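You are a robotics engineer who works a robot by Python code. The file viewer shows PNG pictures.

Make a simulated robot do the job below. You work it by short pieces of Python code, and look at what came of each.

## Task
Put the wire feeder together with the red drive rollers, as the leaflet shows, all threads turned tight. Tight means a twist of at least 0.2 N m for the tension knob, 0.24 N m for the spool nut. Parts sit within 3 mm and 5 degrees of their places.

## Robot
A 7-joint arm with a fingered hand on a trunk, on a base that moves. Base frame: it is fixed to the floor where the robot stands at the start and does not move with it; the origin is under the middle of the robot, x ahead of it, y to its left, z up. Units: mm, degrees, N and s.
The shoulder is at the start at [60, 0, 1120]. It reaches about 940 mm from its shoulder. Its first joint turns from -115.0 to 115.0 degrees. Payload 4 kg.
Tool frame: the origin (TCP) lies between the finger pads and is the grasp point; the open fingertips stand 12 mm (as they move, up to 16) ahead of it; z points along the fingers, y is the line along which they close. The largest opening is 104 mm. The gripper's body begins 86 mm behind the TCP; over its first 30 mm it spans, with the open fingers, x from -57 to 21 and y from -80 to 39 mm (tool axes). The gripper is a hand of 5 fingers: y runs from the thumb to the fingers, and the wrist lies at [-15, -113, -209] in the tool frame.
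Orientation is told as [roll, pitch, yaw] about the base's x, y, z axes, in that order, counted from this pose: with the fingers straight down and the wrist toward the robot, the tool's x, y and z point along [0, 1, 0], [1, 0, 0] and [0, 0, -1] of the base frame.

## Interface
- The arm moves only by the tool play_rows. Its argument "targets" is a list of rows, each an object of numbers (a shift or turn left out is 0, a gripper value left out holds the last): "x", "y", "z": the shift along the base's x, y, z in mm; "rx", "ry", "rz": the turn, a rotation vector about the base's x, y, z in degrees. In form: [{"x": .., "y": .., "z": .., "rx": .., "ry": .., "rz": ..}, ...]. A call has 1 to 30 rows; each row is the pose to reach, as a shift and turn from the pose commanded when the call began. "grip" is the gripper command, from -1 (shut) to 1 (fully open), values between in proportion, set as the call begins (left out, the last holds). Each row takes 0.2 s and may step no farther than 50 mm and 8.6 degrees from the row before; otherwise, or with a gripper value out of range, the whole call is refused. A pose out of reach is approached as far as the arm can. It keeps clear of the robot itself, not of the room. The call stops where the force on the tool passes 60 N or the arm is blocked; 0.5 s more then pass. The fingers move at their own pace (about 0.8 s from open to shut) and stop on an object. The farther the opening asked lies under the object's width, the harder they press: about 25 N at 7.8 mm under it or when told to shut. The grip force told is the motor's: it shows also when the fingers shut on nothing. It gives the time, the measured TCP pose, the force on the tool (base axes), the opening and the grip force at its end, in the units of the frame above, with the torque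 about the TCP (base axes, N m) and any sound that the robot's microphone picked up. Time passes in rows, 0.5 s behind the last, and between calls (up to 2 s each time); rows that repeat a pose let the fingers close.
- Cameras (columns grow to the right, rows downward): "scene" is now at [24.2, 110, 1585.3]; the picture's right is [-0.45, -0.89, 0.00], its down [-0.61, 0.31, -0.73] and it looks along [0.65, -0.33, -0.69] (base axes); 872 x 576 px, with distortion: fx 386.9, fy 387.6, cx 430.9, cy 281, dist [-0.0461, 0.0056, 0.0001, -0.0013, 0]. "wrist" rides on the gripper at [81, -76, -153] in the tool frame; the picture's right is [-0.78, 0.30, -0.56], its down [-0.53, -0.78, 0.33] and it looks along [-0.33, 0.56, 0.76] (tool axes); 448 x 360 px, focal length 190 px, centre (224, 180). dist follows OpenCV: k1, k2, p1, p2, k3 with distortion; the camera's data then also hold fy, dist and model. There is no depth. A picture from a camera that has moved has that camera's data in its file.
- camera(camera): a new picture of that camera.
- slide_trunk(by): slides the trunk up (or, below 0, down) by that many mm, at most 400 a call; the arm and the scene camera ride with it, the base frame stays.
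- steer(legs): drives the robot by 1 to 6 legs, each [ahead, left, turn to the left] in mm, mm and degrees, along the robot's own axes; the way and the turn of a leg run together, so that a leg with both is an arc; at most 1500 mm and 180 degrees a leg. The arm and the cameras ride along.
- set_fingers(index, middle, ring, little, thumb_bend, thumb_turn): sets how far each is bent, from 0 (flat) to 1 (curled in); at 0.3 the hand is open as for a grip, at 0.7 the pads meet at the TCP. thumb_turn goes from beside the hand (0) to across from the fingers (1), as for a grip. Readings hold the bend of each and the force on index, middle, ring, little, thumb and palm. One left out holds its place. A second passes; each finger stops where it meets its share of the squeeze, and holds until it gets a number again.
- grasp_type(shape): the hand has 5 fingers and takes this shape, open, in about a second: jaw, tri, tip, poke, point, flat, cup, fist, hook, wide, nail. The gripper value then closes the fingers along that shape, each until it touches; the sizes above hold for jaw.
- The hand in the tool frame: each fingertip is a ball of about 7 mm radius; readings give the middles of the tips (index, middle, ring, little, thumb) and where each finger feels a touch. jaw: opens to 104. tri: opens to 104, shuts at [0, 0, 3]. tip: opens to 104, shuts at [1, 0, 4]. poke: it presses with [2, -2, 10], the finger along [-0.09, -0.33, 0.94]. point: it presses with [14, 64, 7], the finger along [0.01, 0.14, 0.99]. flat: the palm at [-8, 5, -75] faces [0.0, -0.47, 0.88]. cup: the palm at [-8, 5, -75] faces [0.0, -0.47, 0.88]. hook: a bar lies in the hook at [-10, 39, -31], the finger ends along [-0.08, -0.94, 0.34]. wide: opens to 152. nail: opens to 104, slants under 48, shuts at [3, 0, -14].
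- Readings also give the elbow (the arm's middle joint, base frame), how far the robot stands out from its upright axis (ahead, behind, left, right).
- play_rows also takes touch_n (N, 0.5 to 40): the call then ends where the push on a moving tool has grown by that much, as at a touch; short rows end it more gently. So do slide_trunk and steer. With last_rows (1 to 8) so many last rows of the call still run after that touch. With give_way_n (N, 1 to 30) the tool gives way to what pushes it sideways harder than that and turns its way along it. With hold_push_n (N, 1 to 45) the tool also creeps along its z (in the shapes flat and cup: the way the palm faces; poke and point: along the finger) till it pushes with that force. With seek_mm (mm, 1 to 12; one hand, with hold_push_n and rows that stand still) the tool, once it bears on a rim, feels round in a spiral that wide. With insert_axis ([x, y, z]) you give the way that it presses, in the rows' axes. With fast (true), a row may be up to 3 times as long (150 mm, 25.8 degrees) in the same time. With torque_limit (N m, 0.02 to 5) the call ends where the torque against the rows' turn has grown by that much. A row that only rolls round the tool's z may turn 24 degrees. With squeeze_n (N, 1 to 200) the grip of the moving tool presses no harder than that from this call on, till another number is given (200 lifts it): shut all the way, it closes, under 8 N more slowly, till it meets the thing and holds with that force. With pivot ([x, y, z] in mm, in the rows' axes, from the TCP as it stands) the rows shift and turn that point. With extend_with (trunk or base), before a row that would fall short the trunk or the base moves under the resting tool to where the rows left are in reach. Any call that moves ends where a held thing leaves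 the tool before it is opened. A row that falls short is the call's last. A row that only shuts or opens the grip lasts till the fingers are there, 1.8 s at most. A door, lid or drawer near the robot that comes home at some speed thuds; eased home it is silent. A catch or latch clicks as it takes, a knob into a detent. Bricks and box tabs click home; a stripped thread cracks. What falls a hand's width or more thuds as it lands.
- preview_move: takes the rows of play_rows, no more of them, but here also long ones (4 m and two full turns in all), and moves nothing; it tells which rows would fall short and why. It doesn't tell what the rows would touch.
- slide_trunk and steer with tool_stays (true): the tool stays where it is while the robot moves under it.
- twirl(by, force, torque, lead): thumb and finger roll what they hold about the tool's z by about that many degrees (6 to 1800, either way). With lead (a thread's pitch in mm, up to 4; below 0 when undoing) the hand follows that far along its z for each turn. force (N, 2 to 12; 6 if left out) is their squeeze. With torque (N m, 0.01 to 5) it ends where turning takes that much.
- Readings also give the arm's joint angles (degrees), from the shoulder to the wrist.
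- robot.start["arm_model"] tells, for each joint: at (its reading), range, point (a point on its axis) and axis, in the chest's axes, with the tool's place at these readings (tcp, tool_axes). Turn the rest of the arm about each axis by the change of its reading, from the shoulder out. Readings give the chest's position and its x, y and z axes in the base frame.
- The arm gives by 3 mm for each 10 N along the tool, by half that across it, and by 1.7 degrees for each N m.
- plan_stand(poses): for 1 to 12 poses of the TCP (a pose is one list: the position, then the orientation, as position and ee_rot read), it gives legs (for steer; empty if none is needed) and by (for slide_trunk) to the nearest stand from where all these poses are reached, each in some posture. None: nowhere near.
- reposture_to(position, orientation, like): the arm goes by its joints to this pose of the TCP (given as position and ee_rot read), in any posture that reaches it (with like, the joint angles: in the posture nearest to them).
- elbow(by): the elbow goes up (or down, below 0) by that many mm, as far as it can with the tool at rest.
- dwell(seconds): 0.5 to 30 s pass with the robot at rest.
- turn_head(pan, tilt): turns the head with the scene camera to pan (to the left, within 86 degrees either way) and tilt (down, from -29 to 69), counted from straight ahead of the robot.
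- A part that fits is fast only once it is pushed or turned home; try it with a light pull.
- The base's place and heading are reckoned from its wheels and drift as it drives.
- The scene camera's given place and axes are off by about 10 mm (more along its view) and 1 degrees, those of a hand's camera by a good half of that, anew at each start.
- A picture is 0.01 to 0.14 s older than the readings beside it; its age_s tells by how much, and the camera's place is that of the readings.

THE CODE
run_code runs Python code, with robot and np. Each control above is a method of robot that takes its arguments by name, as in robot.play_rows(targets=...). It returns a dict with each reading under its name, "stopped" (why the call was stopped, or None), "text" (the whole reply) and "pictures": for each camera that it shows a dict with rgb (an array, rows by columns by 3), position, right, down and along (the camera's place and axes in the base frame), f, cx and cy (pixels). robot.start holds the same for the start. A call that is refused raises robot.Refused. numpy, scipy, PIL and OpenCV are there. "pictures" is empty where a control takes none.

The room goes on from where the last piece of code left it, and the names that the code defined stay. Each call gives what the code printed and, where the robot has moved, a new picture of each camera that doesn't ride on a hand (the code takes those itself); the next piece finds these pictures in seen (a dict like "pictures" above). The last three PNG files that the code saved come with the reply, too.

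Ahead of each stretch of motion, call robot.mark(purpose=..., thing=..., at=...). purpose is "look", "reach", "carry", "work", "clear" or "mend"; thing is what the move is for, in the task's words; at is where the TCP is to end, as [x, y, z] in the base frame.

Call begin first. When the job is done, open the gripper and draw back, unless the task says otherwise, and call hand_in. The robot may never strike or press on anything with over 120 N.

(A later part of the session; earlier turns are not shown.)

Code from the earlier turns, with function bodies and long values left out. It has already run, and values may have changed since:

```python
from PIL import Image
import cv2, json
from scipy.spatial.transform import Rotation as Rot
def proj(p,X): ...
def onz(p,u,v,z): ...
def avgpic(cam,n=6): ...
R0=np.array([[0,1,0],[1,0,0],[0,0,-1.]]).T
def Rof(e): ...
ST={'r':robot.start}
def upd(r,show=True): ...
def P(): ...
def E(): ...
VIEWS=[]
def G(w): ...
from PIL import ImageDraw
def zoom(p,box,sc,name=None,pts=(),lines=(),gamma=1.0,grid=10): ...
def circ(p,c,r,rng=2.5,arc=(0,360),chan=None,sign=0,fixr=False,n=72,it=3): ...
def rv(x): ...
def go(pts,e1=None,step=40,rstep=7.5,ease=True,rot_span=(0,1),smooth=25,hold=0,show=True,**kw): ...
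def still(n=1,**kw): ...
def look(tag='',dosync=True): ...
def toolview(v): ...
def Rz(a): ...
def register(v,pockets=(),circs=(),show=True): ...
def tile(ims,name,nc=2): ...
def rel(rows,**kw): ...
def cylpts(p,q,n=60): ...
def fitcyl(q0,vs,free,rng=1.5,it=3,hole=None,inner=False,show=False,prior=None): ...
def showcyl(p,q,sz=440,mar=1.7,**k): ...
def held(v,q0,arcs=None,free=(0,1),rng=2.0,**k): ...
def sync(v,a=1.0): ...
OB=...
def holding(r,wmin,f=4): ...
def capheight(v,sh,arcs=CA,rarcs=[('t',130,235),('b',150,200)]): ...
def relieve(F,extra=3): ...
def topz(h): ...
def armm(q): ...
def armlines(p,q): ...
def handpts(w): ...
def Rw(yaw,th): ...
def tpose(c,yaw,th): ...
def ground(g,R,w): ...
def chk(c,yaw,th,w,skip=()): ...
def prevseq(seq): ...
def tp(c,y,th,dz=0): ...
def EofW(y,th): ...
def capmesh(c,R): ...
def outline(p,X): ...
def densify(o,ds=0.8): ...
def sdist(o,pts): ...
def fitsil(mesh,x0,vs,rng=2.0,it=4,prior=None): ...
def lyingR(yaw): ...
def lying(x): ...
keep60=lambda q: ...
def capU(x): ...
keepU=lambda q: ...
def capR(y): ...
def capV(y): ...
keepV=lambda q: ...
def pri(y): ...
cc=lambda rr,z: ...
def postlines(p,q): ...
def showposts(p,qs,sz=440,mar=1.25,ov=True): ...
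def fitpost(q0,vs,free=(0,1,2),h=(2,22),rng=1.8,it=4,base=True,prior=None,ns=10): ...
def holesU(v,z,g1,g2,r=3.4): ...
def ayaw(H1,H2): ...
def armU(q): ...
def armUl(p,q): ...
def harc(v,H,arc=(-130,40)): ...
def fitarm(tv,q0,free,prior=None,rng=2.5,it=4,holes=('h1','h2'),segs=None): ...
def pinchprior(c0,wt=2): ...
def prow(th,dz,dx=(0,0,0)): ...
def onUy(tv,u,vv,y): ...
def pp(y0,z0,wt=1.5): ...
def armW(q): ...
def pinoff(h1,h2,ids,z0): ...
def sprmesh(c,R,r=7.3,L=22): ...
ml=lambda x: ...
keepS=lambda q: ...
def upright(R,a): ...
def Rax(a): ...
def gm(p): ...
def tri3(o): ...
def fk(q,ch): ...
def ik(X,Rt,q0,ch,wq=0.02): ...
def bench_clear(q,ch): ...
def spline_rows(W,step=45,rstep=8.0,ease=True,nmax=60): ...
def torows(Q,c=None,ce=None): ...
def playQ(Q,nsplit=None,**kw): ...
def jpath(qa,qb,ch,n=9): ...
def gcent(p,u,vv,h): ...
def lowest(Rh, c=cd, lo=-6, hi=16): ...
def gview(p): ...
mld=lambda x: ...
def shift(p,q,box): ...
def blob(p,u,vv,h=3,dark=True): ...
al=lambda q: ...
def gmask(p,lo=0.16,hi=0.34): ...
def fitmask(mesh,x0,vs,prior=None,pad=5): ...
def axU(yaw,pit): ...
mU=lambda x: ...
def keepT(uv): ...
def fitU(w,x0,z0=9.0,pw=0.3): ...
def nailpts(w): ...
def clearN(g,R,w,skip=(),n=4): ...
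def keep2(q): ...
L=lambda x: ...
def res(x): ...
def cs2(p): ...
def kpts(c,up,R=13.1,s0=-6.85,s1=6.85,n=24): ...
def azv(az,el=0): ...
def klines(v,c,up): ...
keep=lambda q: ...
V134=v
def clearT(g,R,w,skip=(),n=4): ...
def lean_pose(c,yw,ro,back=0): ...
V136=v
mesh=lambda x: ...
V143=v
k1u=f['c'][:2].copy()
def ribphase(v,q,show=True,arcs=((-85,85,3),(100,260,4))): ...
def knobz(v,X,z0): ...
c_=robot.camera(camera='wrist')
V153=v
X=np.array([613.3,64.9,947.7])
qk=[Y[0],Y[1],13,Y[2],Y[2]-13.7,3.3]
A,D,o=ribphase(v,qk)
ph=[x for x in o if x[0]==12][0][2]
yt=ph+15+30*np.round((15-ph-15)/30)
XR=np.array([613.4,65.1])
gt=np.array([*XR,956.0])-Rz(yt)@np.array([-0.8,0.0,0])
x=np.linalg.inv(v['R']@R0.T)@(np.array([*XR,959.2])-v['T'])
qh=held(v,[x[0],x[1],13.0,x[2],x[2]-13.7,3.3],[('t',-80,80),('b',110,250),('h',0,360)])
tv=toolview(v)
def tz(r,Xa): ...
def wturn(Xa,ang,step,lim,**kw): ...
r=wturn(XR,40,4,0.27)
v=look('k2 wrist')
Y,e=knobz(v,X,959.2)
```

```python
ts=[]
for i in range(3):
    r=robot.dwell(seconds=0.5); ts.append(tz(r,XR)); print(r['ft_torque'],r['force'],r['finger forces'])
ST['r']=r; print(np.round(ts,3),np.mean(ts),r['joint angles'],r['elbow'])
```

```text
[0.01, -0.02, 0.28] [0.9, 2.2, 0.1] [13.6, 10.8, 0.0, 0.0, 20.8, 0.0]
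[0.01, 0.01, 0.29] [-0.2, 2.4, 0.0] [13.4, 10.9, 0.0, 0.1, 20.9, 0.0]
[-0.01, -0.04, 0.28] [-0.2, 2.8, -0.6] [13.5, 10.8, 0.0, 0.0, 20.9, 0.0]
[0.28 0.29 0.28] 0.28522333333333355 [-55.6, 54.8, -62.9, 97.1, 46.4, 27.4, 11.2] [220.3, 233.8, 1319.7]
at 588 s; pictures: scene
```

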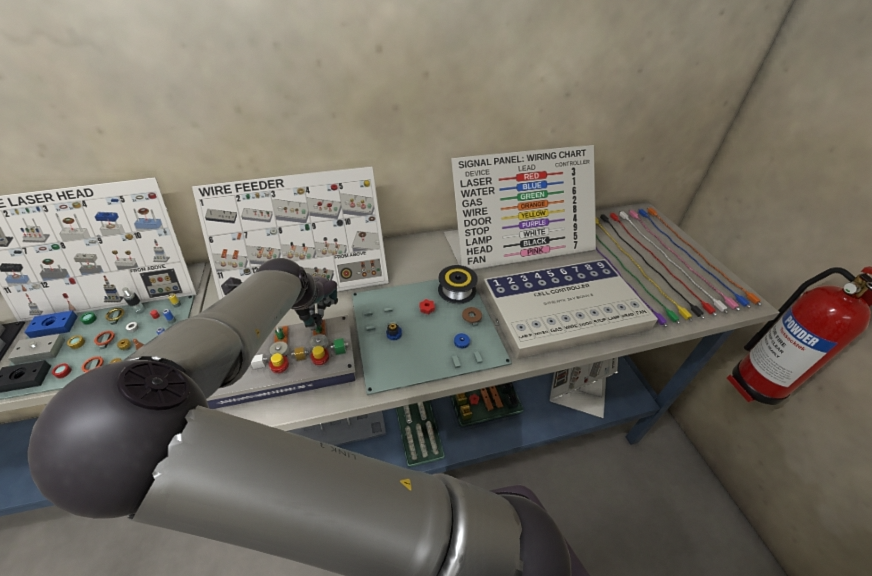

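```python
OB['knobR']=[(613.4,65.0,13.5,959.4)]
ribphase(V143,[k1u[0],k1u[1],13,891.4,877.7],arcs=((-80,-35,3),(35,80,3),(100,260,4)))
cu=np.array([*k1u,887.0])
for yw in (-45,-35,-25):
    for ro,w,bk in ((48,36,0),(48,104,32)):
        print(yw,ro,w,clearT(lean_pose(cu,yw,ro,bk),Rz(yw)@rv([ro,0,0]),w,skip=('k1',) if bk==0 else ()))
cs=np.array([535,-142,880.5])
for yw in (-45,-38,-30):
    print('set',yw,clearT(lean_pose(cs,yw,-30),Rz(yw)@rv([-30,0,0]),40,skip=('k1',)))
    print('regrip',yw,clearT(lean_pose(cs-[0,0,1.6],yw,46),Rz(yw)@rv([46,0,0]),36,skip=('k1',)))
XL=np.array([632.9,142.4,947.7])
for yw in (-20,-5,10):
    gL=lean_pose(XL+[0,0,9],yw,-44); print('stud',yw,clearT(gL,Rz(yw)@rv([-44,0,0]),24,skip=('stL','sprL')))
print(prevseq([(np.array([600,20,1000]),Rz(-32)@rv([15,0,0])),(lean_pose(cu,-35,48),Rz(-35)@rv([48,0,0])),(lean_pose(cs,-38,-30),Rz(-38)@rv([-30,0,0])),(lean_pose(cs,-38,46),Rz(-38)@rv([46,0,0])),(np.array([600,20,1000]),Rz(-15)@rv([-20,0,0])),(lean_pose(XL+[0,0,9],-5,-44),Rz(-5)@rv([-44,0,0]))]))
```

```text
[(8, 0.15, 9.7, 12.88), (9, 0.29, 35.8, 12.9), (10, 0.29, 18.2, 12.89), (11, 0.15, 24.3, 12.89), (12, 0.26, 2.4, 12.9), (13, 0.37, 14.8, 12.9), (14, 0.1, 22.2, 12.89), (15, 0.46, 9.1, 12.89), (16, 0.27, 17.3, 12.89), (18, 0.25, 8.5, 12.9)]
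-45 48 36 [(3.7, 'blue1', 'index'), (6.7, 'ribs', 'index'), (15.8, 'bench', 'little'), (33.0, 'nut', 'index')]
-45 48 104 [(25.3, 'nut', 'index'), (37.0, 'k1', 'middle'), (37.2, 'bench', 'little'), (41.0, 'blue2', 'palm')]
-35 48 36 [(4.0, 'blue1', 'index'), (6.0, 'ribs', 'index'), (15.8, 'bench', 'little'), (27.2, 'nut', 'ring')]
-35 48 104 [(28.0, 'nut', 'index'), (37.0, 'k1', 'middle'), (37.2, 'bench', 'little'), (42.5, 'ribs', 'index')]
-25 48 36 [(3.8, 'blue1', 'thumb'), (6.0, 'ribs', 'index'), (15.8, 'bench', 'little'), (17.3, 'nut', 'little')]
-25 48 104 [(27.4, 'nut', 'little'), (37.0, 'k1', 'middle'), (37.2, 'bench', 'little'), (39.9, 'ribs', 'index')]
set -45 [(12.0, 'nut', 'index'), (19.3, 'knobR', 'cam'), (21.4, 'bench', 'thumb'), (27.8, 'gG', 'cam')]
regrip -45 [(5.5, 'blue2', 'palm'), (9.7, 'bench', 'little'), (18.6, 'nut', 'index'), (34.0, 'blue1', 'thumb')]
set -38 [(14.4, 'nut', 'index'), (19.8, 'gG', 'cam'), (21.4, 'bench', 'thumb'), (27.0, 'knobR', 'cam')]
regrip -38 [(7.0, 'blue2', 'palm'), (9.7, 'bench', 'little'), (14.3, 'nut', 'index'), (29.7, 'washer', 'palm')]
set -30 [(18.4, 'gG', 'cam'), (18.4, 'nut', 'index'), (21.4, 'bench', 'thumb'), (30.1, 'capR', 'cam')]
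regrip -30 [(9.7, 'bench', 'little'), (10.5, 'nut', 'index'), (13.7, 'blue2', 'palm'), (22.5, 'washer', 'palm')]
stud -20 [(19.6, 'greyL', 'thumb'), (22.1, 'armL', 'thumb'), (25.0, 'pvL', 'index'), (35.0, 'capL', 'thumb')]
stud -5 [(19.6, 'greyL', 'thumb'), (22.1, 'armL', 'thumb'), (25.0, 'pvL', 'index'), (32.1, 'capL', 'thumb')]
stud 10 [(20.0, 'greyL', 'thumb'), (23.4, 'armL', 'thumb'), (25.5, 'pvL', 'index'), (30.5, 'capL', 'thumb')]
every row is in reach
fingertips at the last pose, as now bent (base frame): [[647.0, 147.0, 951.0], [649.0, 135.0, 963.0], [632.0, 171.0, 1025.0], [630.0, 166.0, 1037.0], [616.0, 145.0, 957.0]]
at 588 s; pictures: scene
```

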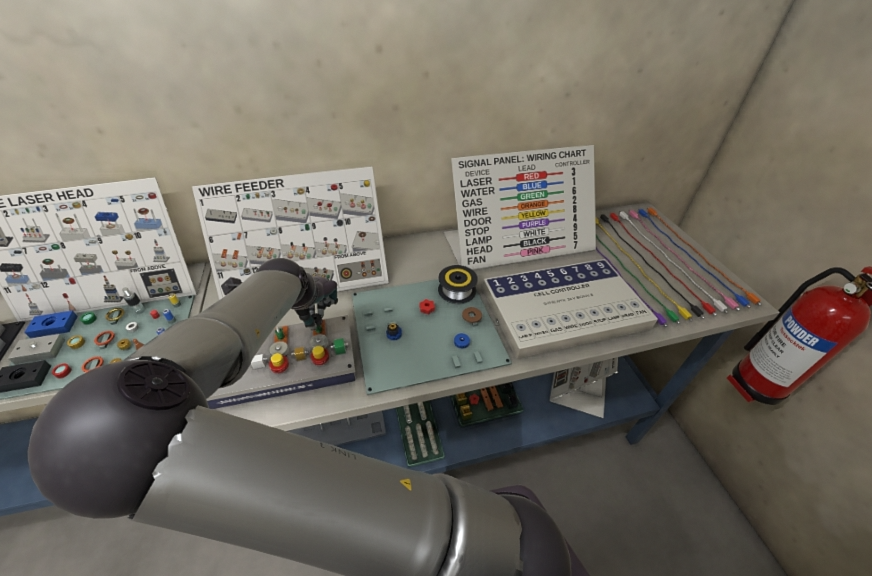

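```python
p=P(); ST['C']=p.copy(); ST['CE']=E(); yw=-42; h=lean_pose(cu,yw,48,32)
robot.mark(purpose='mend',thing='first tension knob',at=[float(a) for a in lean_pose(cu,yw,48)])
W=[(None,ST['CE']),(p+[0,0,28],[0,0,-31]),([596,5,985],[12,0,-35]),([562,-80,945],[38,0,-40]),(h,[48,0,yw])]
Q=spline_rows(W,step=24,rstep=7.5); print(len(Q))
rows=[dict(x=0,y=0,z=0)]*3+torows(Q)
r=upd(robot.play_rows(targets=rows,grip=G(46)))
if r['stopped']: ST['C']=P(); ST['CE']=E()
else:
    ST['C']=Q[-1,:3].copy(); ST['CE']=Q[-1,3:].copy()
    r=upd(robot.grasp_type(shape='tip'))
v=look('above upside-down k1'); V156=v; register(v)
q,e=fitcyl([*k1u,13.0,891.4,877.7],[(v,[('t',-80,80),('b',110,250)])],(0,1),rng=2); print(q,e)
f=circ(v,[q[0],q[1],897.4],8.2,rng=2); print(f['c'],f['r'],f['n'])
ribphase(v,q,arcs=((-85,85,3),(110,250,4)))
tile([showcyl(v,q,gamma=0.6),zoom(v,(100,100,320,320),2,gamma=0.7,grid=50)],'a.png')
```

```text
15
t 594.3 pos [551.0, -109.8, 912.6] rot [48.1, 0.2, -42.3] F [0.5, 0.1, -1.1] T [0.0, 0.03, 0.01] w 45.8 gf 0.0 ff [0.1, 0.1, 0.0, 0.0, 0.0, 0.0] stop None
   >> joints allow a turn about the tool's z of: [40.0, -50.0]
t 595.2 pos [551.3, -109.3, 912.9] rot [47.9, 0.2, -42.3] F [-0.1, 0.5, -0.4] T [0.04, 0.03, 0.03] w 97.0 gf 0.0 ff [0.1, 0.1, 0.0, 0.0, 0.0, 0.0] stop None
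view 156 above upside-down k1 T [ 551.27 -108.64  912.24] E [ 47.96   0.16 -42.32] cmd [ 549.91 -108.63  910.61] [ 48.   0. -42.] read-cam [ 0.06 -1.32  1.32] tips [[-0.6, 59.1, 2.3], [0.0, -59.2, 0.3]]
  using ['pFR', 'pBR']
  pnp T [ 551.19 -107.86  911.83] E [ 47.99   0.13 -42.33] T-cmd [1.28 0.77 1.23] res [-0.0, -0.0, -0.0, 0.1]
[567.59 -88.98  13.   891.4  877.7 ] 0.22
[567.28 -88.89 897.4 ] 7.904723758420749 58
[(8, 0.11, 38.3, 13.09), (9, 0.17, 32.7, 13.09), (10, 0.26, 32.4, 13.08), (11, 0.32, 22.1, 13.06), (12, 0.16, 1.4, 13.09), (13, 0.25, 8.6, 13.08), (14, 0.12, 24.6, 13.09), (15, 0.05, 19.0, 13.08), (16, 0.11, 19.1, 13.08), (18, 0.12, 9.9, 13.08)]
at 596 s; pictures: scene, a.png
```

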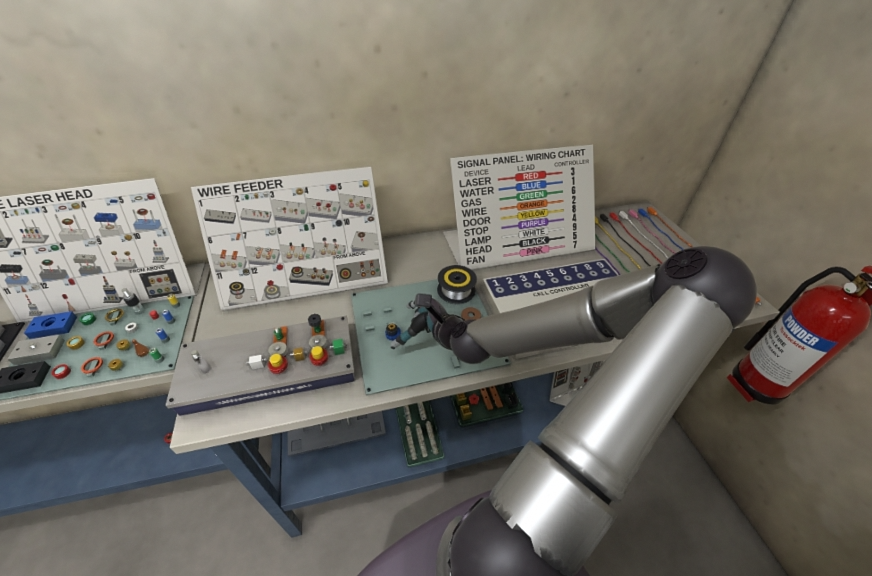

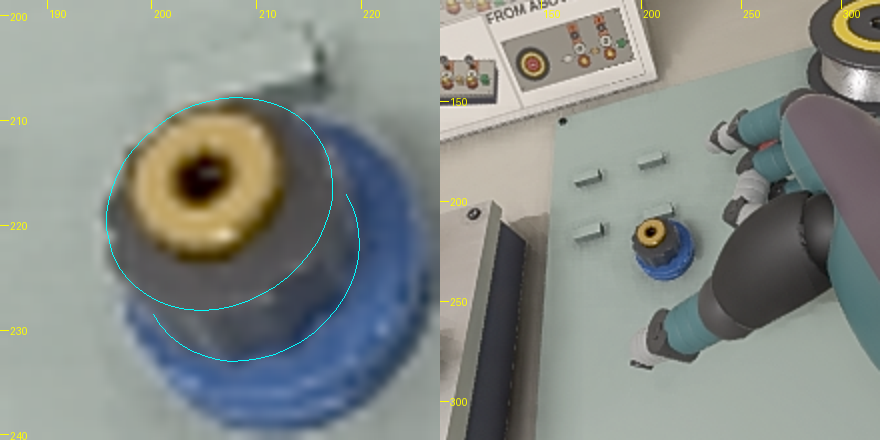

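```python
v=V156
p8=avgpic('wrist',12); v['rgb']=p8['rgb']
def polar(v,c,z,r0=9,r1=17,sc=2.4):
    a=np.radians(np.arange(-180,180,1/sc)); rr=np.arange(r0,r1,0.06)
    X=np.stack([c[0]+rr[:,None]*np.cos(a),c[1]+rr[:,None]*np.sin(a),z+0*rr[:,None]*a],-1)
    uv=proj(v,X.reshape(-1,3)).reshape(*X.shape[:2],2).astype(np.float32)
    return cv2.remap(v['rgb'],uv[...,0],uv[...,1],cv2.INTER_LANCZOS4)
def wall(v,c,z0,z1,R=13,sc=2.4):
    a=np.radians(np.arange(-180,180,1/sc)); zz=np.arange(z1,z0,-0.1)
    X=np.stack([c[0]+R*np.cos(a)+0*zz[:,None],c[1]+R*np.sin(a)+0*zz[:,None],zz[:,None]+0*a],-1)
    uv=proj(v,X.reshape(-1,3)).reshape(*X.shape[:2],2).astype(np.float32)
    return cv2.remap(v['rgb'],uv[...,0],uv[...,1],cv2.INTER_LANCZOS4)
rows_=[]
for w in (V156,V143):
    rows_+=[polar(w,q,891.4),polar(w,q,877.7),wall(w,q,875,894)]
im=np.vstack(rows_); im=(255*np.clip(im/150.,0,1)**0.8).astype(np.uint8); im=Image.fromarray(im); d=ImageDraw.Draw(im)
for a in range(-180,180,30):
    x=(a+180)*2.4
    for y in range(0,im.height,133): d.line([x,y,x,y+10],fill=(255,255,0))
    d.text((x+2,0),str(a),fill=(255,255,0))
im.save('a.png'); print(np.degrees(cylpts(V156,q)),np.degrees(cylpts(V143,q)))
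zoom(v,(190,202,228,240),22,'b.png',gamma=0.55)
```

```text
5.215236895202014 -62.856942948972815
at 596 s; pictures: a.png, b.png
```

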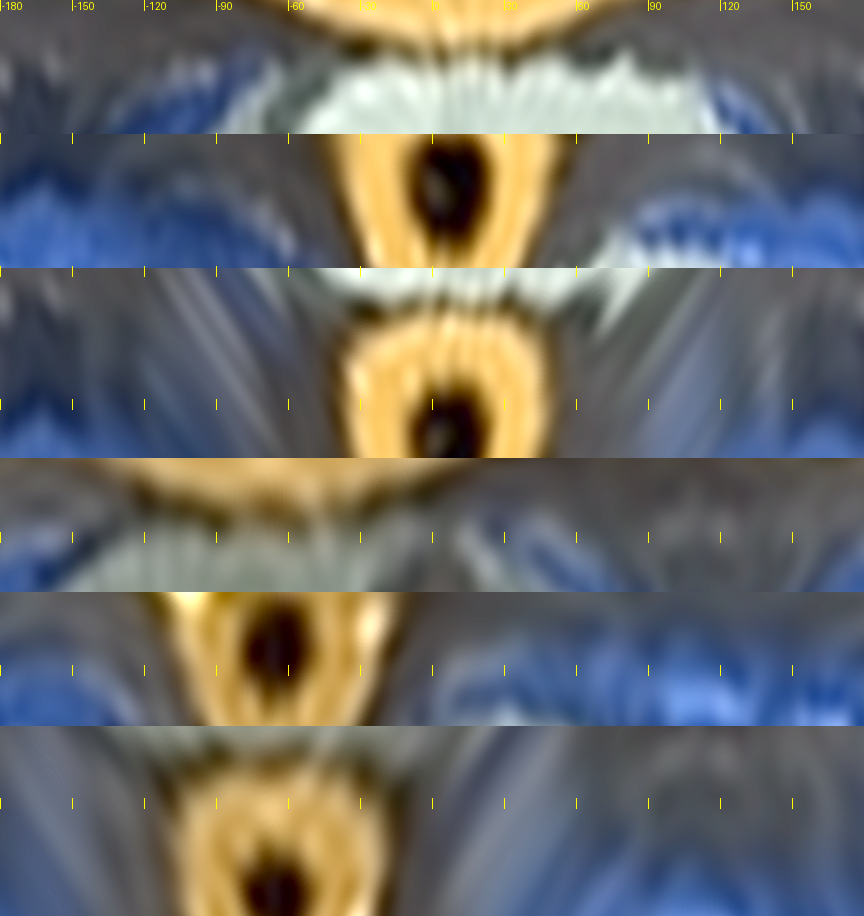

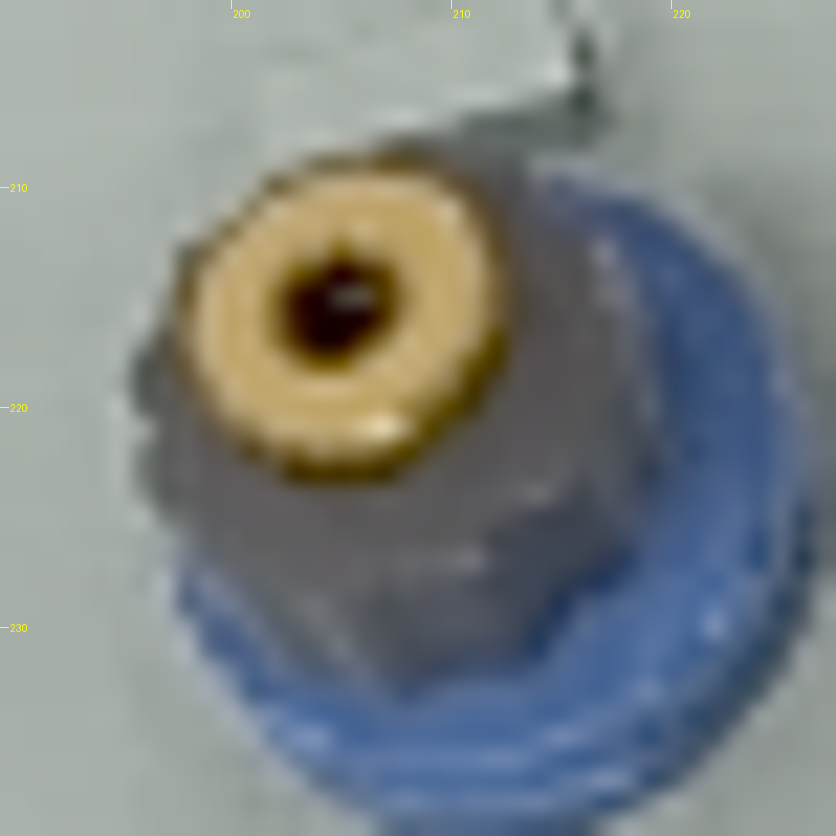

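```python
cu=np.array([567.4,-88.9,886.5]); yw=-41.5; sync(v,0.6); g=lean_pose(cu,yw,48)
r=go([lean_pose(cu,yw,48,14),g],[48,0,yw],step=6,grip=G(36))
v=look('at upside-down k1'); V157=v; register(v)
f=circ(v,[cu[0],cu[1],897.4],8.0,rng=2.2); print(f['c'],f['r'],f['n'])
Rn=v['R']@R0.T; pw=v['T']+Rn@np.array([-0.6,0.2,-3.7]); dd=Rz(-yw)@(np.array([*f['c'][:2],cu[2]])-pw); print('pinch point',pw,'to knob (yaw frame)',dd)
tile([showcyl(v,[*f['c'][:2],13,891.4,877.7],gamma=0.6,mar=2.4)],'a.png',nc=1)
```

```text
t 597.5 pos [565.6, -91.9, 889.8] rot [48.0, 0.3, -41.7] F [-0.1, -0.5, -0.8] T [-0.01, -0.03, 0.03] w 35.5 gf 0.0 ff [0.0, 0.1, 0.0, 0.0, 0.0, 0.1] stop None
   >> joints allow a turn about the tool's z of: [40.0, -40.0]
view 157 at upside-down k1 T [565.97 -92.19 889.11] E [ 48.02   0.24 -41.72] cmd [566.04 -91.35 888.69] [ 48.    0.  -41.5] read-cam [-0.74  0.57  1.37] tips [[0.1, 25.5, 3.9], [0.2, -25.9, 2.3]]
  using ['pBR']
  pnp T [566.53 -92.19 889.03] E [ 48.05   0.2  -41.73] T-cmd [ 0.5  -0.84  0.33] res [-0.1, -0.1]
[567.3  -88.57 897.4 ] 7.929771621059554 52
pinch point [568.   -89.63 886.7 ] to knob (yaw frame) [-1.23  0.32 -0.2 ]
at 598 s; pictures: scene, a.png
```

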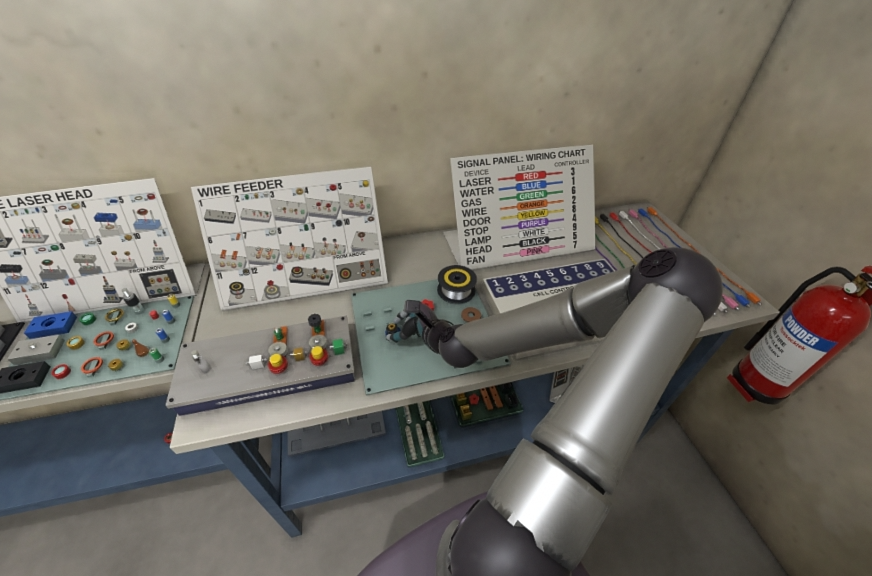

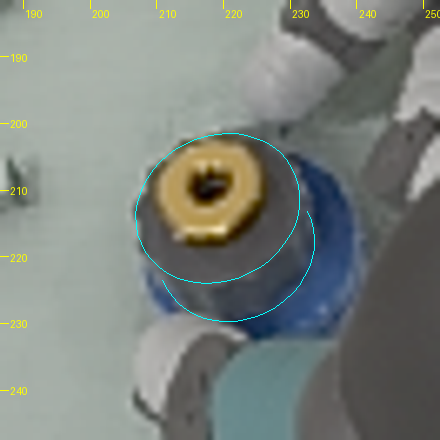

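```python
robot.mark(purpose='mend',thing='first tension knob',at=[float(a) for a in lean_pose([535,-142,881.8],-38,-30)])
r=still(3,grip=-1,squeeze_n=4)
if min(r['finger forces'][0],r['finger forces'][4])<2.5: r=still(2)
print(holding(r,15,2.5))
if holding(r,15,2.5):
    pin=np.array([-0.6,0.2,-3.5]); c0=ST['C']+Rz(yw)@rv([48,0,0])@pin; c1=np.array([535,-142,881.8])
    ts=np.array([0,0.02,0.07,0.14,0.23,0.33,0.43,0.53,0.63,0.73,0.82,0.9,0.96,0.99,1.0])
    zs=np.array([890,894,896.5,897.5,897.5,897.5,897,896,894,891.5,889,886.5,884.3,882.8,881.8])
    Q=[]
    for t,z in zip(ts,zs):
        c=c0*(1-t)+c1*t; c[2]=z; y_=yw+(-38-yw)*t; ro=48-78*t
        Q.append(np.r_[c-Rz(y_)@rv([ro,0,0])@pin,ro,0,y_])
    r=playQ(np.array(Q))
    v=look('k1 laid'); V158=v; register(v,circs=[('blue1',17.6)])
    tw=np.array([v['T']+v['R']@t for t in v['tips'][[0,4]]]); print(tw)
    upk=-azv(52,12)
    zoom(v,(180,170,260,250),11,'a.png',gamma=0.6,lines=klines(v,tw.mean(0)+2.1*upk,upk))
```

```text
t 599.2 pos [565.5, -92.0, 890.1] rot [48.0, 0.3, -41.8] F [0.4, -0.2, 0.0] T [0.01, -0.02, 0.01] w 20.4 gf 3.8 ff [4.4, 0.0, 0.1, 0.1, 4.5, 0.0] stop None
   >> mean force: [-0.19, 0.13, 0.07] | touch: [[-0.5, 11.9, 4.1], -, -, -, [0.0, -14.3, 2.9]] | joints allow a turn about the tool's z of: [40.0, -40.0]
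True
t 603.3 pos [536.4, -141.1, 886.2] rot [-29.9, 0.0, -38.1] F [0.6, 1.1, 3.2] T [0.01, -0.01, 0.02] w 20.4 gf 3.8 ff [4.6, 0.0, 0.0, 0.1, 5.0, 0.1] stop None
   >> touch: [[0.0, 12.0, 3.8], -, -, -, [0.6, -13.7, 2.6]] | joints allow a turn about the tool's z of: [140.0, -50.0]
view 158 k1 laid T [ 536.64 -141.36  885.39] E [-29.89  -0.05 -38.07] cmd [ 536.44 -141.13  884.93] [-30.   0. -38.] read-cam [-0.48  0.52  1.62] tips [[-0.3, 16.8, 3.9], [-0.4, -19.6, 2.8]]
  using ['blue1']
  pnp T [ 536.26 -141.82  885.15] E [-29.91  -0.08 -38.06] T-cmd [-0.18 -0.69  0.22] res [0.1, 0.1]
[[ 548.13 -153.91  881.94]
 [ 519.76 -131.11  882.89]]
at 603 s; pictures: scene, a.png
```

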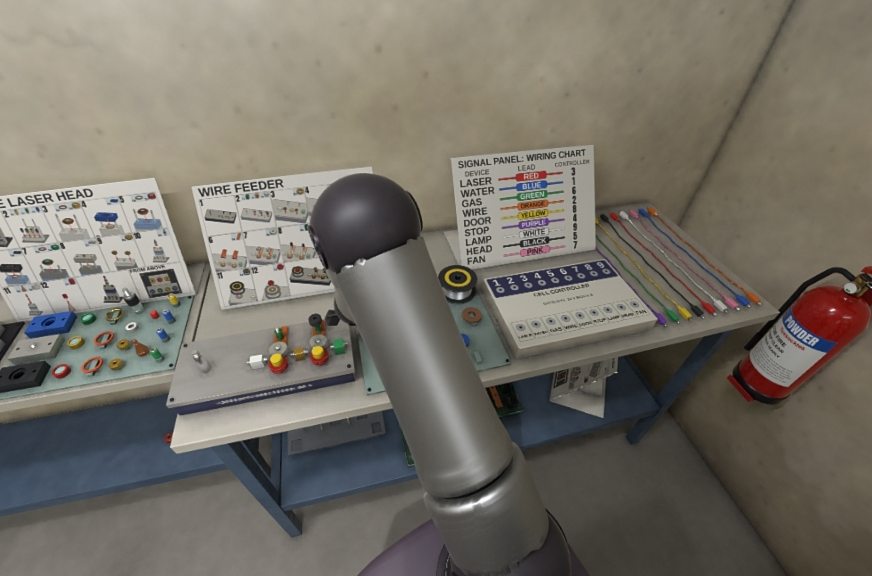

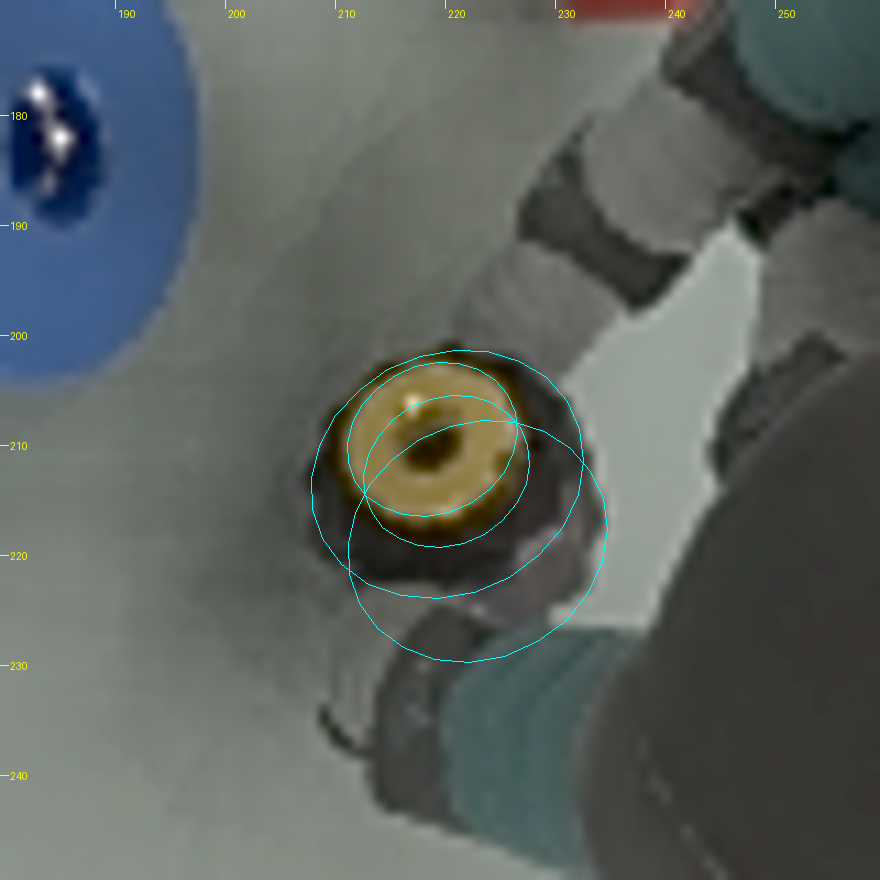

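```python
c0=tw.mean(0)+0.9*azv(-38); c1=np.array([*(c0[:2]+0.5*azv(52)[:2]),879.6]); yw=-38; sync(v,0.5)
robot.mark(purpose='mend',thing='first tension knob',at=[float(a) for a in lean_pose(c1,yw,46)])
ts=np.array([0,0.04,0.12,0.22,0.325,0.43,0.535,0.64,0.745,0.85,0.93,0.98,1.0]); cz=ST['C']+Rz(yw)@rv([-30,0,0])@pin
Q=np.array([np.r_[cz*(1-t)+c1*t+[0,0,3*np.sin(np.pi*t)]-Rz(yw)@rv([-30+76*t,0,0])@pin,-30+76*t,0,yw] for t in ts])
rows=[dict(x=0,y=0,z=0)]*2+torows(Q)
r=upd(robot.play_rows(targets=rows,grip=G(38)))
if r['stopped']: ST['C']=P(); ST['CE']=E()
else: ST['C']=Q[-1,:3].copy(); ST['CE']=Q[-1,3:].copy()
v=look('k1 lying 2'); V159=v; register(v,circs=[('blue1',17.6)])
mesh=lambda x:kpts([x[0],x[1],878.9],azv(x[2]),R=13.1)
uvh=proj(v,c1+10*azv(52))[0]
xk,e=fitsil(mesh,[c1[0],c1[1],232],[(v,lambda q:np.linalg.norm(q-uvh,axis=1)>9.5)],rng=2.2,prior=lambda y:(y[2]-232)/5); print(xk,e)
zoom(v,(185,175,260,250),11,'a.png',gamma=0.6,lines=klines(v,[xk[0],xk[1],878.9],azv(xk[2])))
```

```text
t 608.5 pos [533.9, -145.7, 881.2] rot [46.2, -0.1, -38.1] F [0.0, -0.2, 0.6] T [0.01, -0.02, 0.03] w 36.2 gf 0.0 ff [0.0, 0.1, 0.1, 0.1, 0.0, 0.0] stop None
   >> joints allow a turn about the tool's z of: [50.0, -40.0]
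view 159 k1 lying 2 T [ 533.22 -145.88  881.53] E [ 46.19  -0.09 -38.14] cmd [ 533.8  -145.13  881.89] [ 46.   0. -38.] read-cam [ 1.36  0.37 -0.65] tips [[0.2, 26.4, 4.5], [-0.1, -27.5, 2.8]]
  using ['mBL', 'blue1']
  pnp T [ 533.14 -145.96  882.02] E [ 46.2  -0.1 -38.2] T-cmd [-0.65 -0.83  0.14] res [0.3, -0.0, -0.3, -0.1]
[ 536.28 -139.96  204.97] 0.51
at 608 s; pictures: scene, a.png
```

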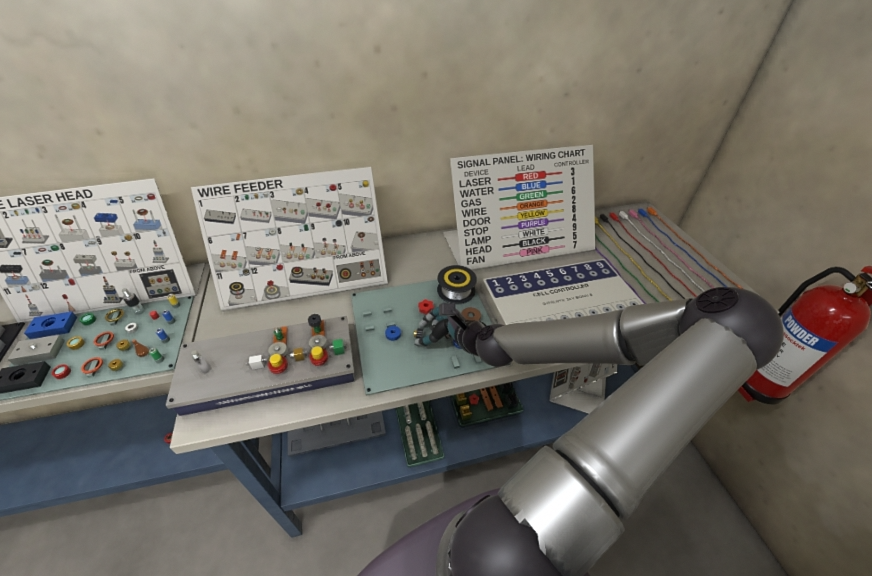

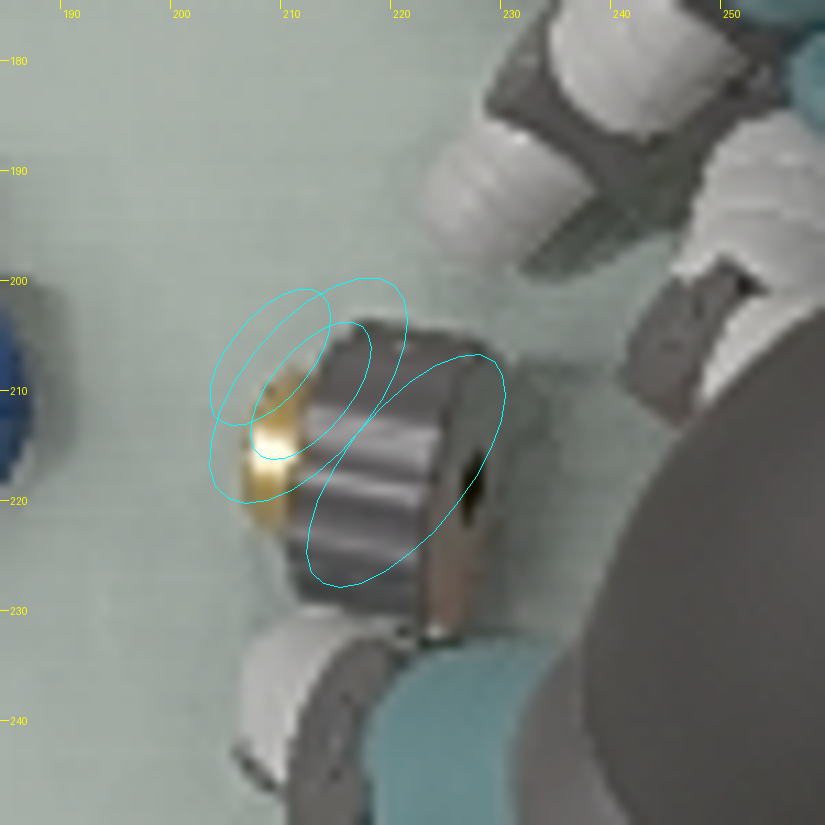

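```python
v=V159
A_=np.ravel(onz(v,227.5,218.8,878.9)); B_=np.ravel(onz(v,208.8,215.6,878.9)); d_=A_-B_; print(A_,B_,np.linalg.norm(d_),np.degrees(np.arctan2(d_[1],d_[0]))%360)
az0=np.degrees(np.arctan2(d_[1],d_[0]))%360; c_=A_-6.85*azv(az0)
keep=lambda q:~((q[:,0]<213)&(q[:,1]>207)&(q[:,1]<224))&(q[:,1]<229)
xk,e=fitsil(mesh,[c_[0],c_[1],az0],[(v,keep)],rng=1.5,prior=lambda y:np.r_[(y[2]-az0)/5,2*(proj(v,np.array([y[0],y[1],878.9])+6.85*azv(y[2]))[0]-[227.5,218.8])]); print(xk,e)
ck=np.array([xk[0],xk[1],878.9]); Rn=v['R']@R0.T; pw=v['T']+Rn@np.array([-0.8,0.2,-3.7]); print('pinch',pw,'to knob (yaw frame)',Rz(-yw)@(ck-pw),'yaw wanted',xk[2]-270)
zoom(v,(185,175,260,250),11,'a.png',gamma=0.6,lines=klines(v,ck,azv(xk[2])))
```

```text
[ 525.94 -147.77  878.9 ] [ 538.12 -130.93  878.9 ] 20.777551814793476 234.10807743456195
[ 530.54 -142.58  230.3 ] 0.3
pinch [ 534.26 -143.26  879.61] to knob (yaw frame) [-3.35 -1.75 -0.71] yaw wanted -39.70071313909526
at 608 s; pictures: a.png
```

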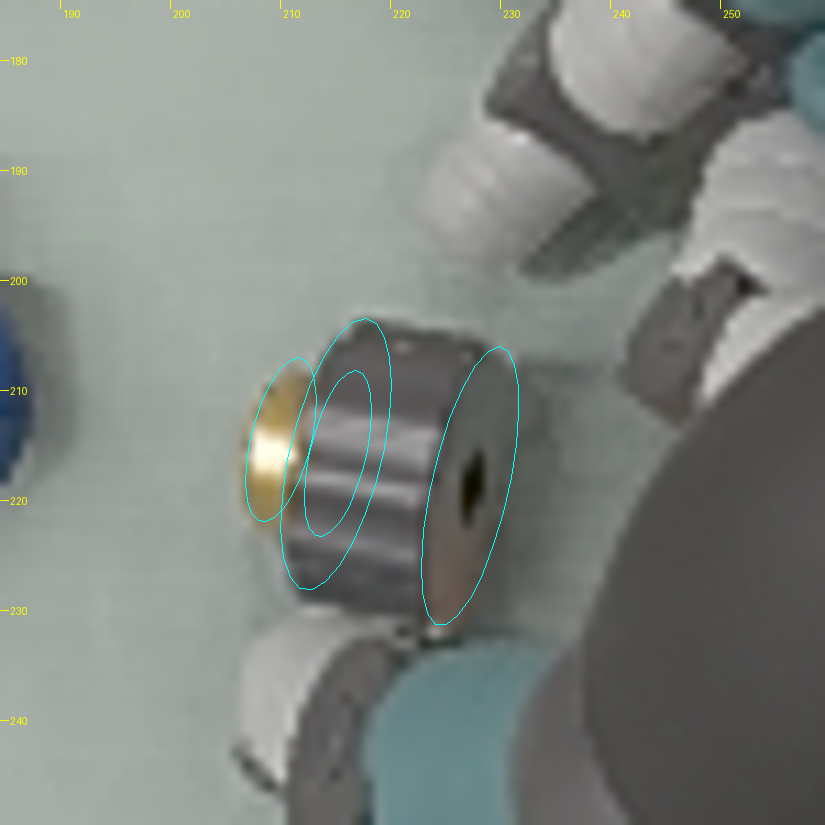

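```python
def lying_polar(v,c,az,s,sc=2.4,r0=9,r1=17):
    u=azv(az); hz=np.array([-u[1],u[0],0]); a=np.radians(np.arange(-180,180,1/sc)); rr=np.arange(r0,r1,0.07)
    X=c+s*u+rr[:,None,None]*(np.cos(a)[None,:,None]*np.array([0,0,1.])+np.sin(a)[None,:,None]*hz)
    uv=proj(v,X.reshape(-1,3)).reshape(*X.shape[:2],2).astype(np.float32); return cv2.remap(v['rgb'],uv[...,0],uv[...,1],cv2.INTER_LANCZOS4)
def lying_wall(v,c,az,sc=2.4,R=13):
    u=azv(az); hz=np.array([-u[1],u[0],0]); a=np.radians(np.arange(-180,180,1/sc)); ss=np.arange(9,-9,-0.14)
    X=c+ss[:,None,None]*u+R*(np.cos(a)[None,:,None]*np.array([0,0,1.])+np.sin(a)[None,:,None]*hz)
    uv=proj(v,X.reshape(-1,3)).reshape(*X.shape[:2],2).astype(np.float32); return cv2.remap(v['rgb'],uv[...,0],uv[...,1],cv2.INTER_LANCZOS4)
V159['rgb']=avgpic('wrist',10)['rgb']
cA=np.array([532.28,-145.16,878.9]); cB=np.array([601.56,-157.16,878.8])
ims=[lying_wall(V159,ck,xk[2]),lying_polar(V159,ck,xk[2],6.85),lying_polar(V159,ck,xk[2],-6.85),lying_polar(V136,cA,51.6,6.85),lying_polar(V136,cA,51.6,-6.85),lying_wall(V134,cB,17.6),lying_polar(V134,cB,17.6,6.85)]
im=Image.fromarray((255*np.clip(np.vstack(ims)/170.,0,1)**0.8).astype(np.uint8)); d=ImageDraw.Draw(im); y=0
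for k in ims:
    for a in range(-180,180,30):
        x=(a+180)*2.4; d.line([x,y,x,y+12],fill=(255,255,0)); d.text((x+2,y),str(a),fill=(255,255,0))
    y+=k.shape[0]
im.save('a.png')
```

```text
at 608 s; pictures: a.png
```

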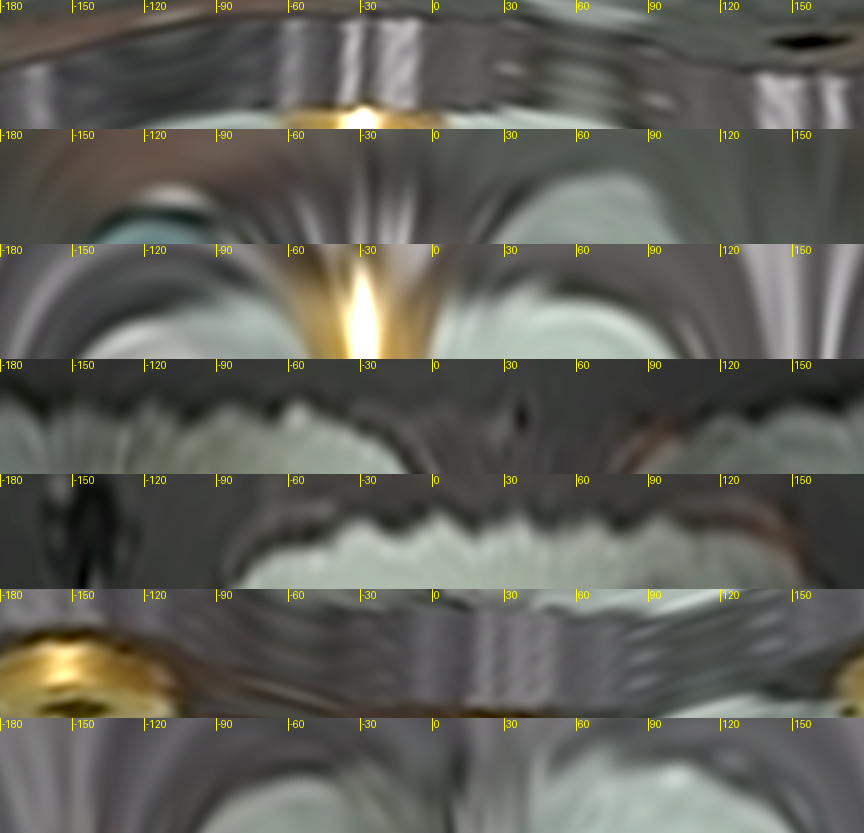

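```python
yw=-39.5; e2=[46,6,yw]; R2=Rof(e2)@R0.T; pin=np.array([-0.8,0.2,-3.7])
g=ck-0.7*azv(xk[2])-R2@pin; sync(v,0.7)
print(clearT(g,R2,36,skip=('k1',)))
r=go([g],e2,step=2.5,grip=G(36))
v=look('k1 lying 2 at pinch'); V160=v; register(v,circs=[('blue1',17.6)])
xk2,e=fitsil(mesh,xk,[(v,lambda q:(np.linalg.norm(q-proj(v,ck-10*azv(xk[2]))[0],axis=1)>9)&(q[:,1]<228))],rng=1.5,prior=lambda y:(y[2]-xk[2])/2); print(xk2,e)
Rn=v['R']@R0.T; pw=v['T']+Rn@pin; dd=Rz(-yw)@(ck-pw); print('to knob (yaw frame)',dd,Rz(-yw)@(np.array([*xk2[:2],878.9])-pw))
zoom(v,(185,175,260,250),11,'a.png',gamma=0.6,lines=klines(v,ck,azv(xk[2])))
```

```text
[(3.7, 'blue2', 'palm'), (7.8, 'bench', 'little'), (14.6, 'nut', 'index'), (30.4, 'washer', 'palm')]
t 609.3 pos [529.4, -144.9, 881.1] rot [46.0, 6.1, -39.2] F [0.3, -0.2, -0.1] T [0.01, 0.0, -0.01] w 34.2 gf 0.1 ff [0.0, 0.0, 0.1, 0.1, 0.0, 0.0] stop None
   >> joints allow a turn about the tool's z of: [210.0, -50.0]
view 160 k1 lying 2 at pinch T [ 529.86 -144.64  880.6 ] E [ 46.04   6.04 -39.29] cmd [ 530.02 -144.87  881.23] [ 46.    6.  -39.5] read-cam [-0.92 -0.51  1.  ] tips [[0.1, 25.6, 4.6], [0.1, -25.6, 3.5]]
  using ['pFR', 'blue1']
  pnp T [ 530.57 -144.45  880.95] E [ 46.09   5.99 -39.35] T-cmd [ 0.55  0.42 -0.28] res [-0.1, 0.1, 0.0, -0.3]
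[ 531.   -141.27  236.95] 0.47
to knob (yaw frame) [-0.15 -1.38  0.27] [-0.63 -0.08  0.27]
at 609 s; pictures: scene, a.png
```

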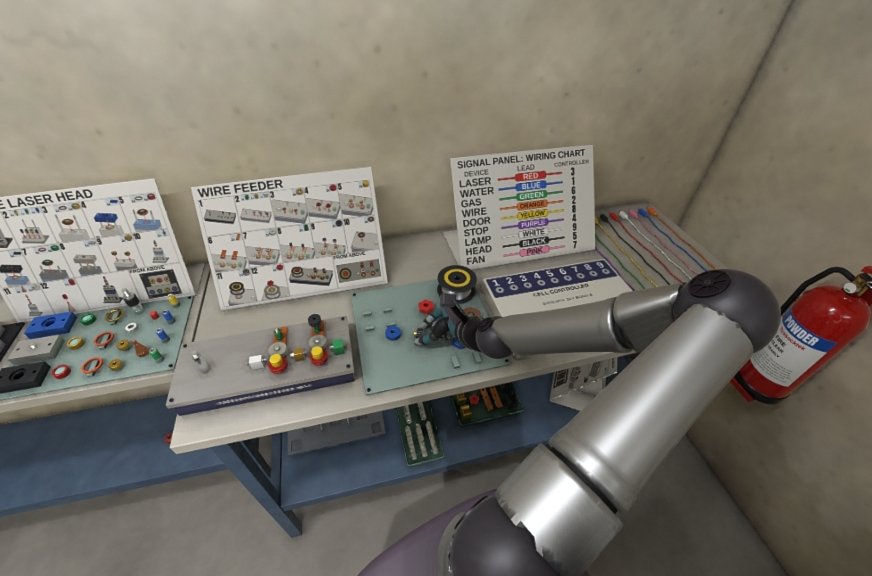

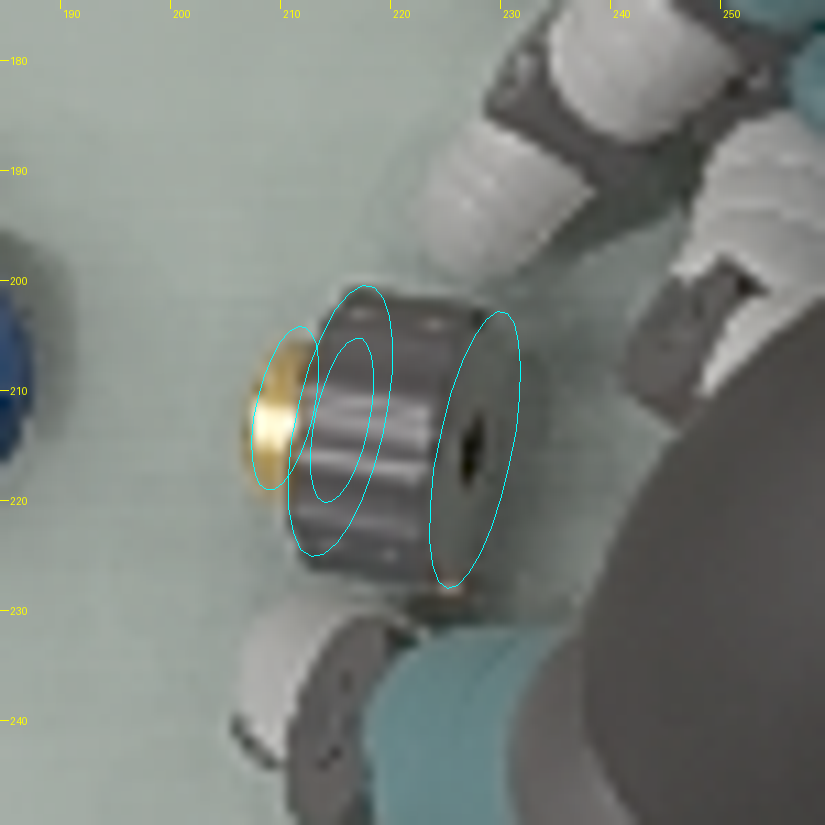

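```python
def kfit(v,x0,rng=1.5):
    """knob in the tool's U frame: x=(cx,cy,cz,a,b): up = rotation of (0,-cos46,sin46)"""
    tv=toolview(v)
    def up(x): return Rot.from_euler('xz',[x[3],x[4]],degrees=True).apply([0,-np.cos(np.radians(46)),np.sin(np.radians(46))])
    def mesh(x): return np.vstack([kpts(x[:3],up(x),R=13.1),kpts(x[:3],up(x),8.1,-12.85,-12.0)])
    return tv,up,mesh
r=still(3,grip=-1,squeeze_n=4)
if min(r['finger forces'][0],r['finger forces'][4])<2.5: r=still(2)
v=look('k1 held 3'); V161=v
robot.mark(purpose='carry',thing='first tension knob',at=[float(a) for a in lean_pose(XL+[0,0,9],-5,-44)])
r=rel([[0,0,2.5],[0,0,5],[0,0,6]]+[[0,0,6]]*6)
v=look('k1 lifted 3'); V162=v
upU=np.array([0,-np.cos(np.radians(46)),np.sin(np.radians(46))])
cU=np.array([-1.2,0.2,-3.7])+0.7*upU
tile([zoom(toolview(w),(195,185,250,240),8,gamma=0.6,lines=klines(toolview(w),cU,upU)) for w in (V161,V162)],'a.png')
```

```text
t 610.8 pos [529.6, -145.0, 881.2] rot [46.0, 6.0, -39.2] F [0.2, 0.8, 0.6] T [0.0, -0.03, 0.01] w 19.9 gf 4.4 ff [4.8, 0.0, 0.0, 0.0, 4.9, 0.1] stop None
   >> mean force: [-0.25, 0.01, 0.33] | touch: [[0.8, 13.2, 3.4], -, -, -, [-0.4, -13.3, 3.2]] | joints allow a turn about the tool's z of: [210.0, -50.0]
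view 161 k1 held 3 T [ 530.12 -144.8   880.78] E [ 46.03   5.98 -39.28] cmd [ 530.02 -144.87  881.23] [ 46.    6.  -39.5] read-cam [-1.04 -0.4   0.85] tips [[0.0, 18.3, 3.8], [-0.1, -20.0, 3.0]]
t 612.7 pos [530.9, -144.7, 887.6] rot [46.0, 6.0, -39.2] F [0.7, -0.5, -0.3] T [-0.02, 0.01, 0.03] w 20.0 gf 4.0 ff [4.9, 0.0, 0.0, 0.1, 4.9, 0.0] stop None
   >> mean force: [0.02, -0.19, -0.08] | touch: [[1.2, 13.6, 3.4], -, -, -, [0.1, -13.4, 3.9]] | joints allow a turn about the tool's z of: [210.0, -50.0]
view 162 k1 lifted 3 T [ 531.1  -144.31  887.22] E [ 46.     5.97 -39.3 ] cmd [ 530.02 -144.87  887.23] [ 46.    6.  -39.5] read-cam [-0.41 -0.79  0.77] tips [[0.0, 18.3, 3.8], [-0.1, -20.0, 3.0]]
at 613 s; pictures: scene, a.png
```

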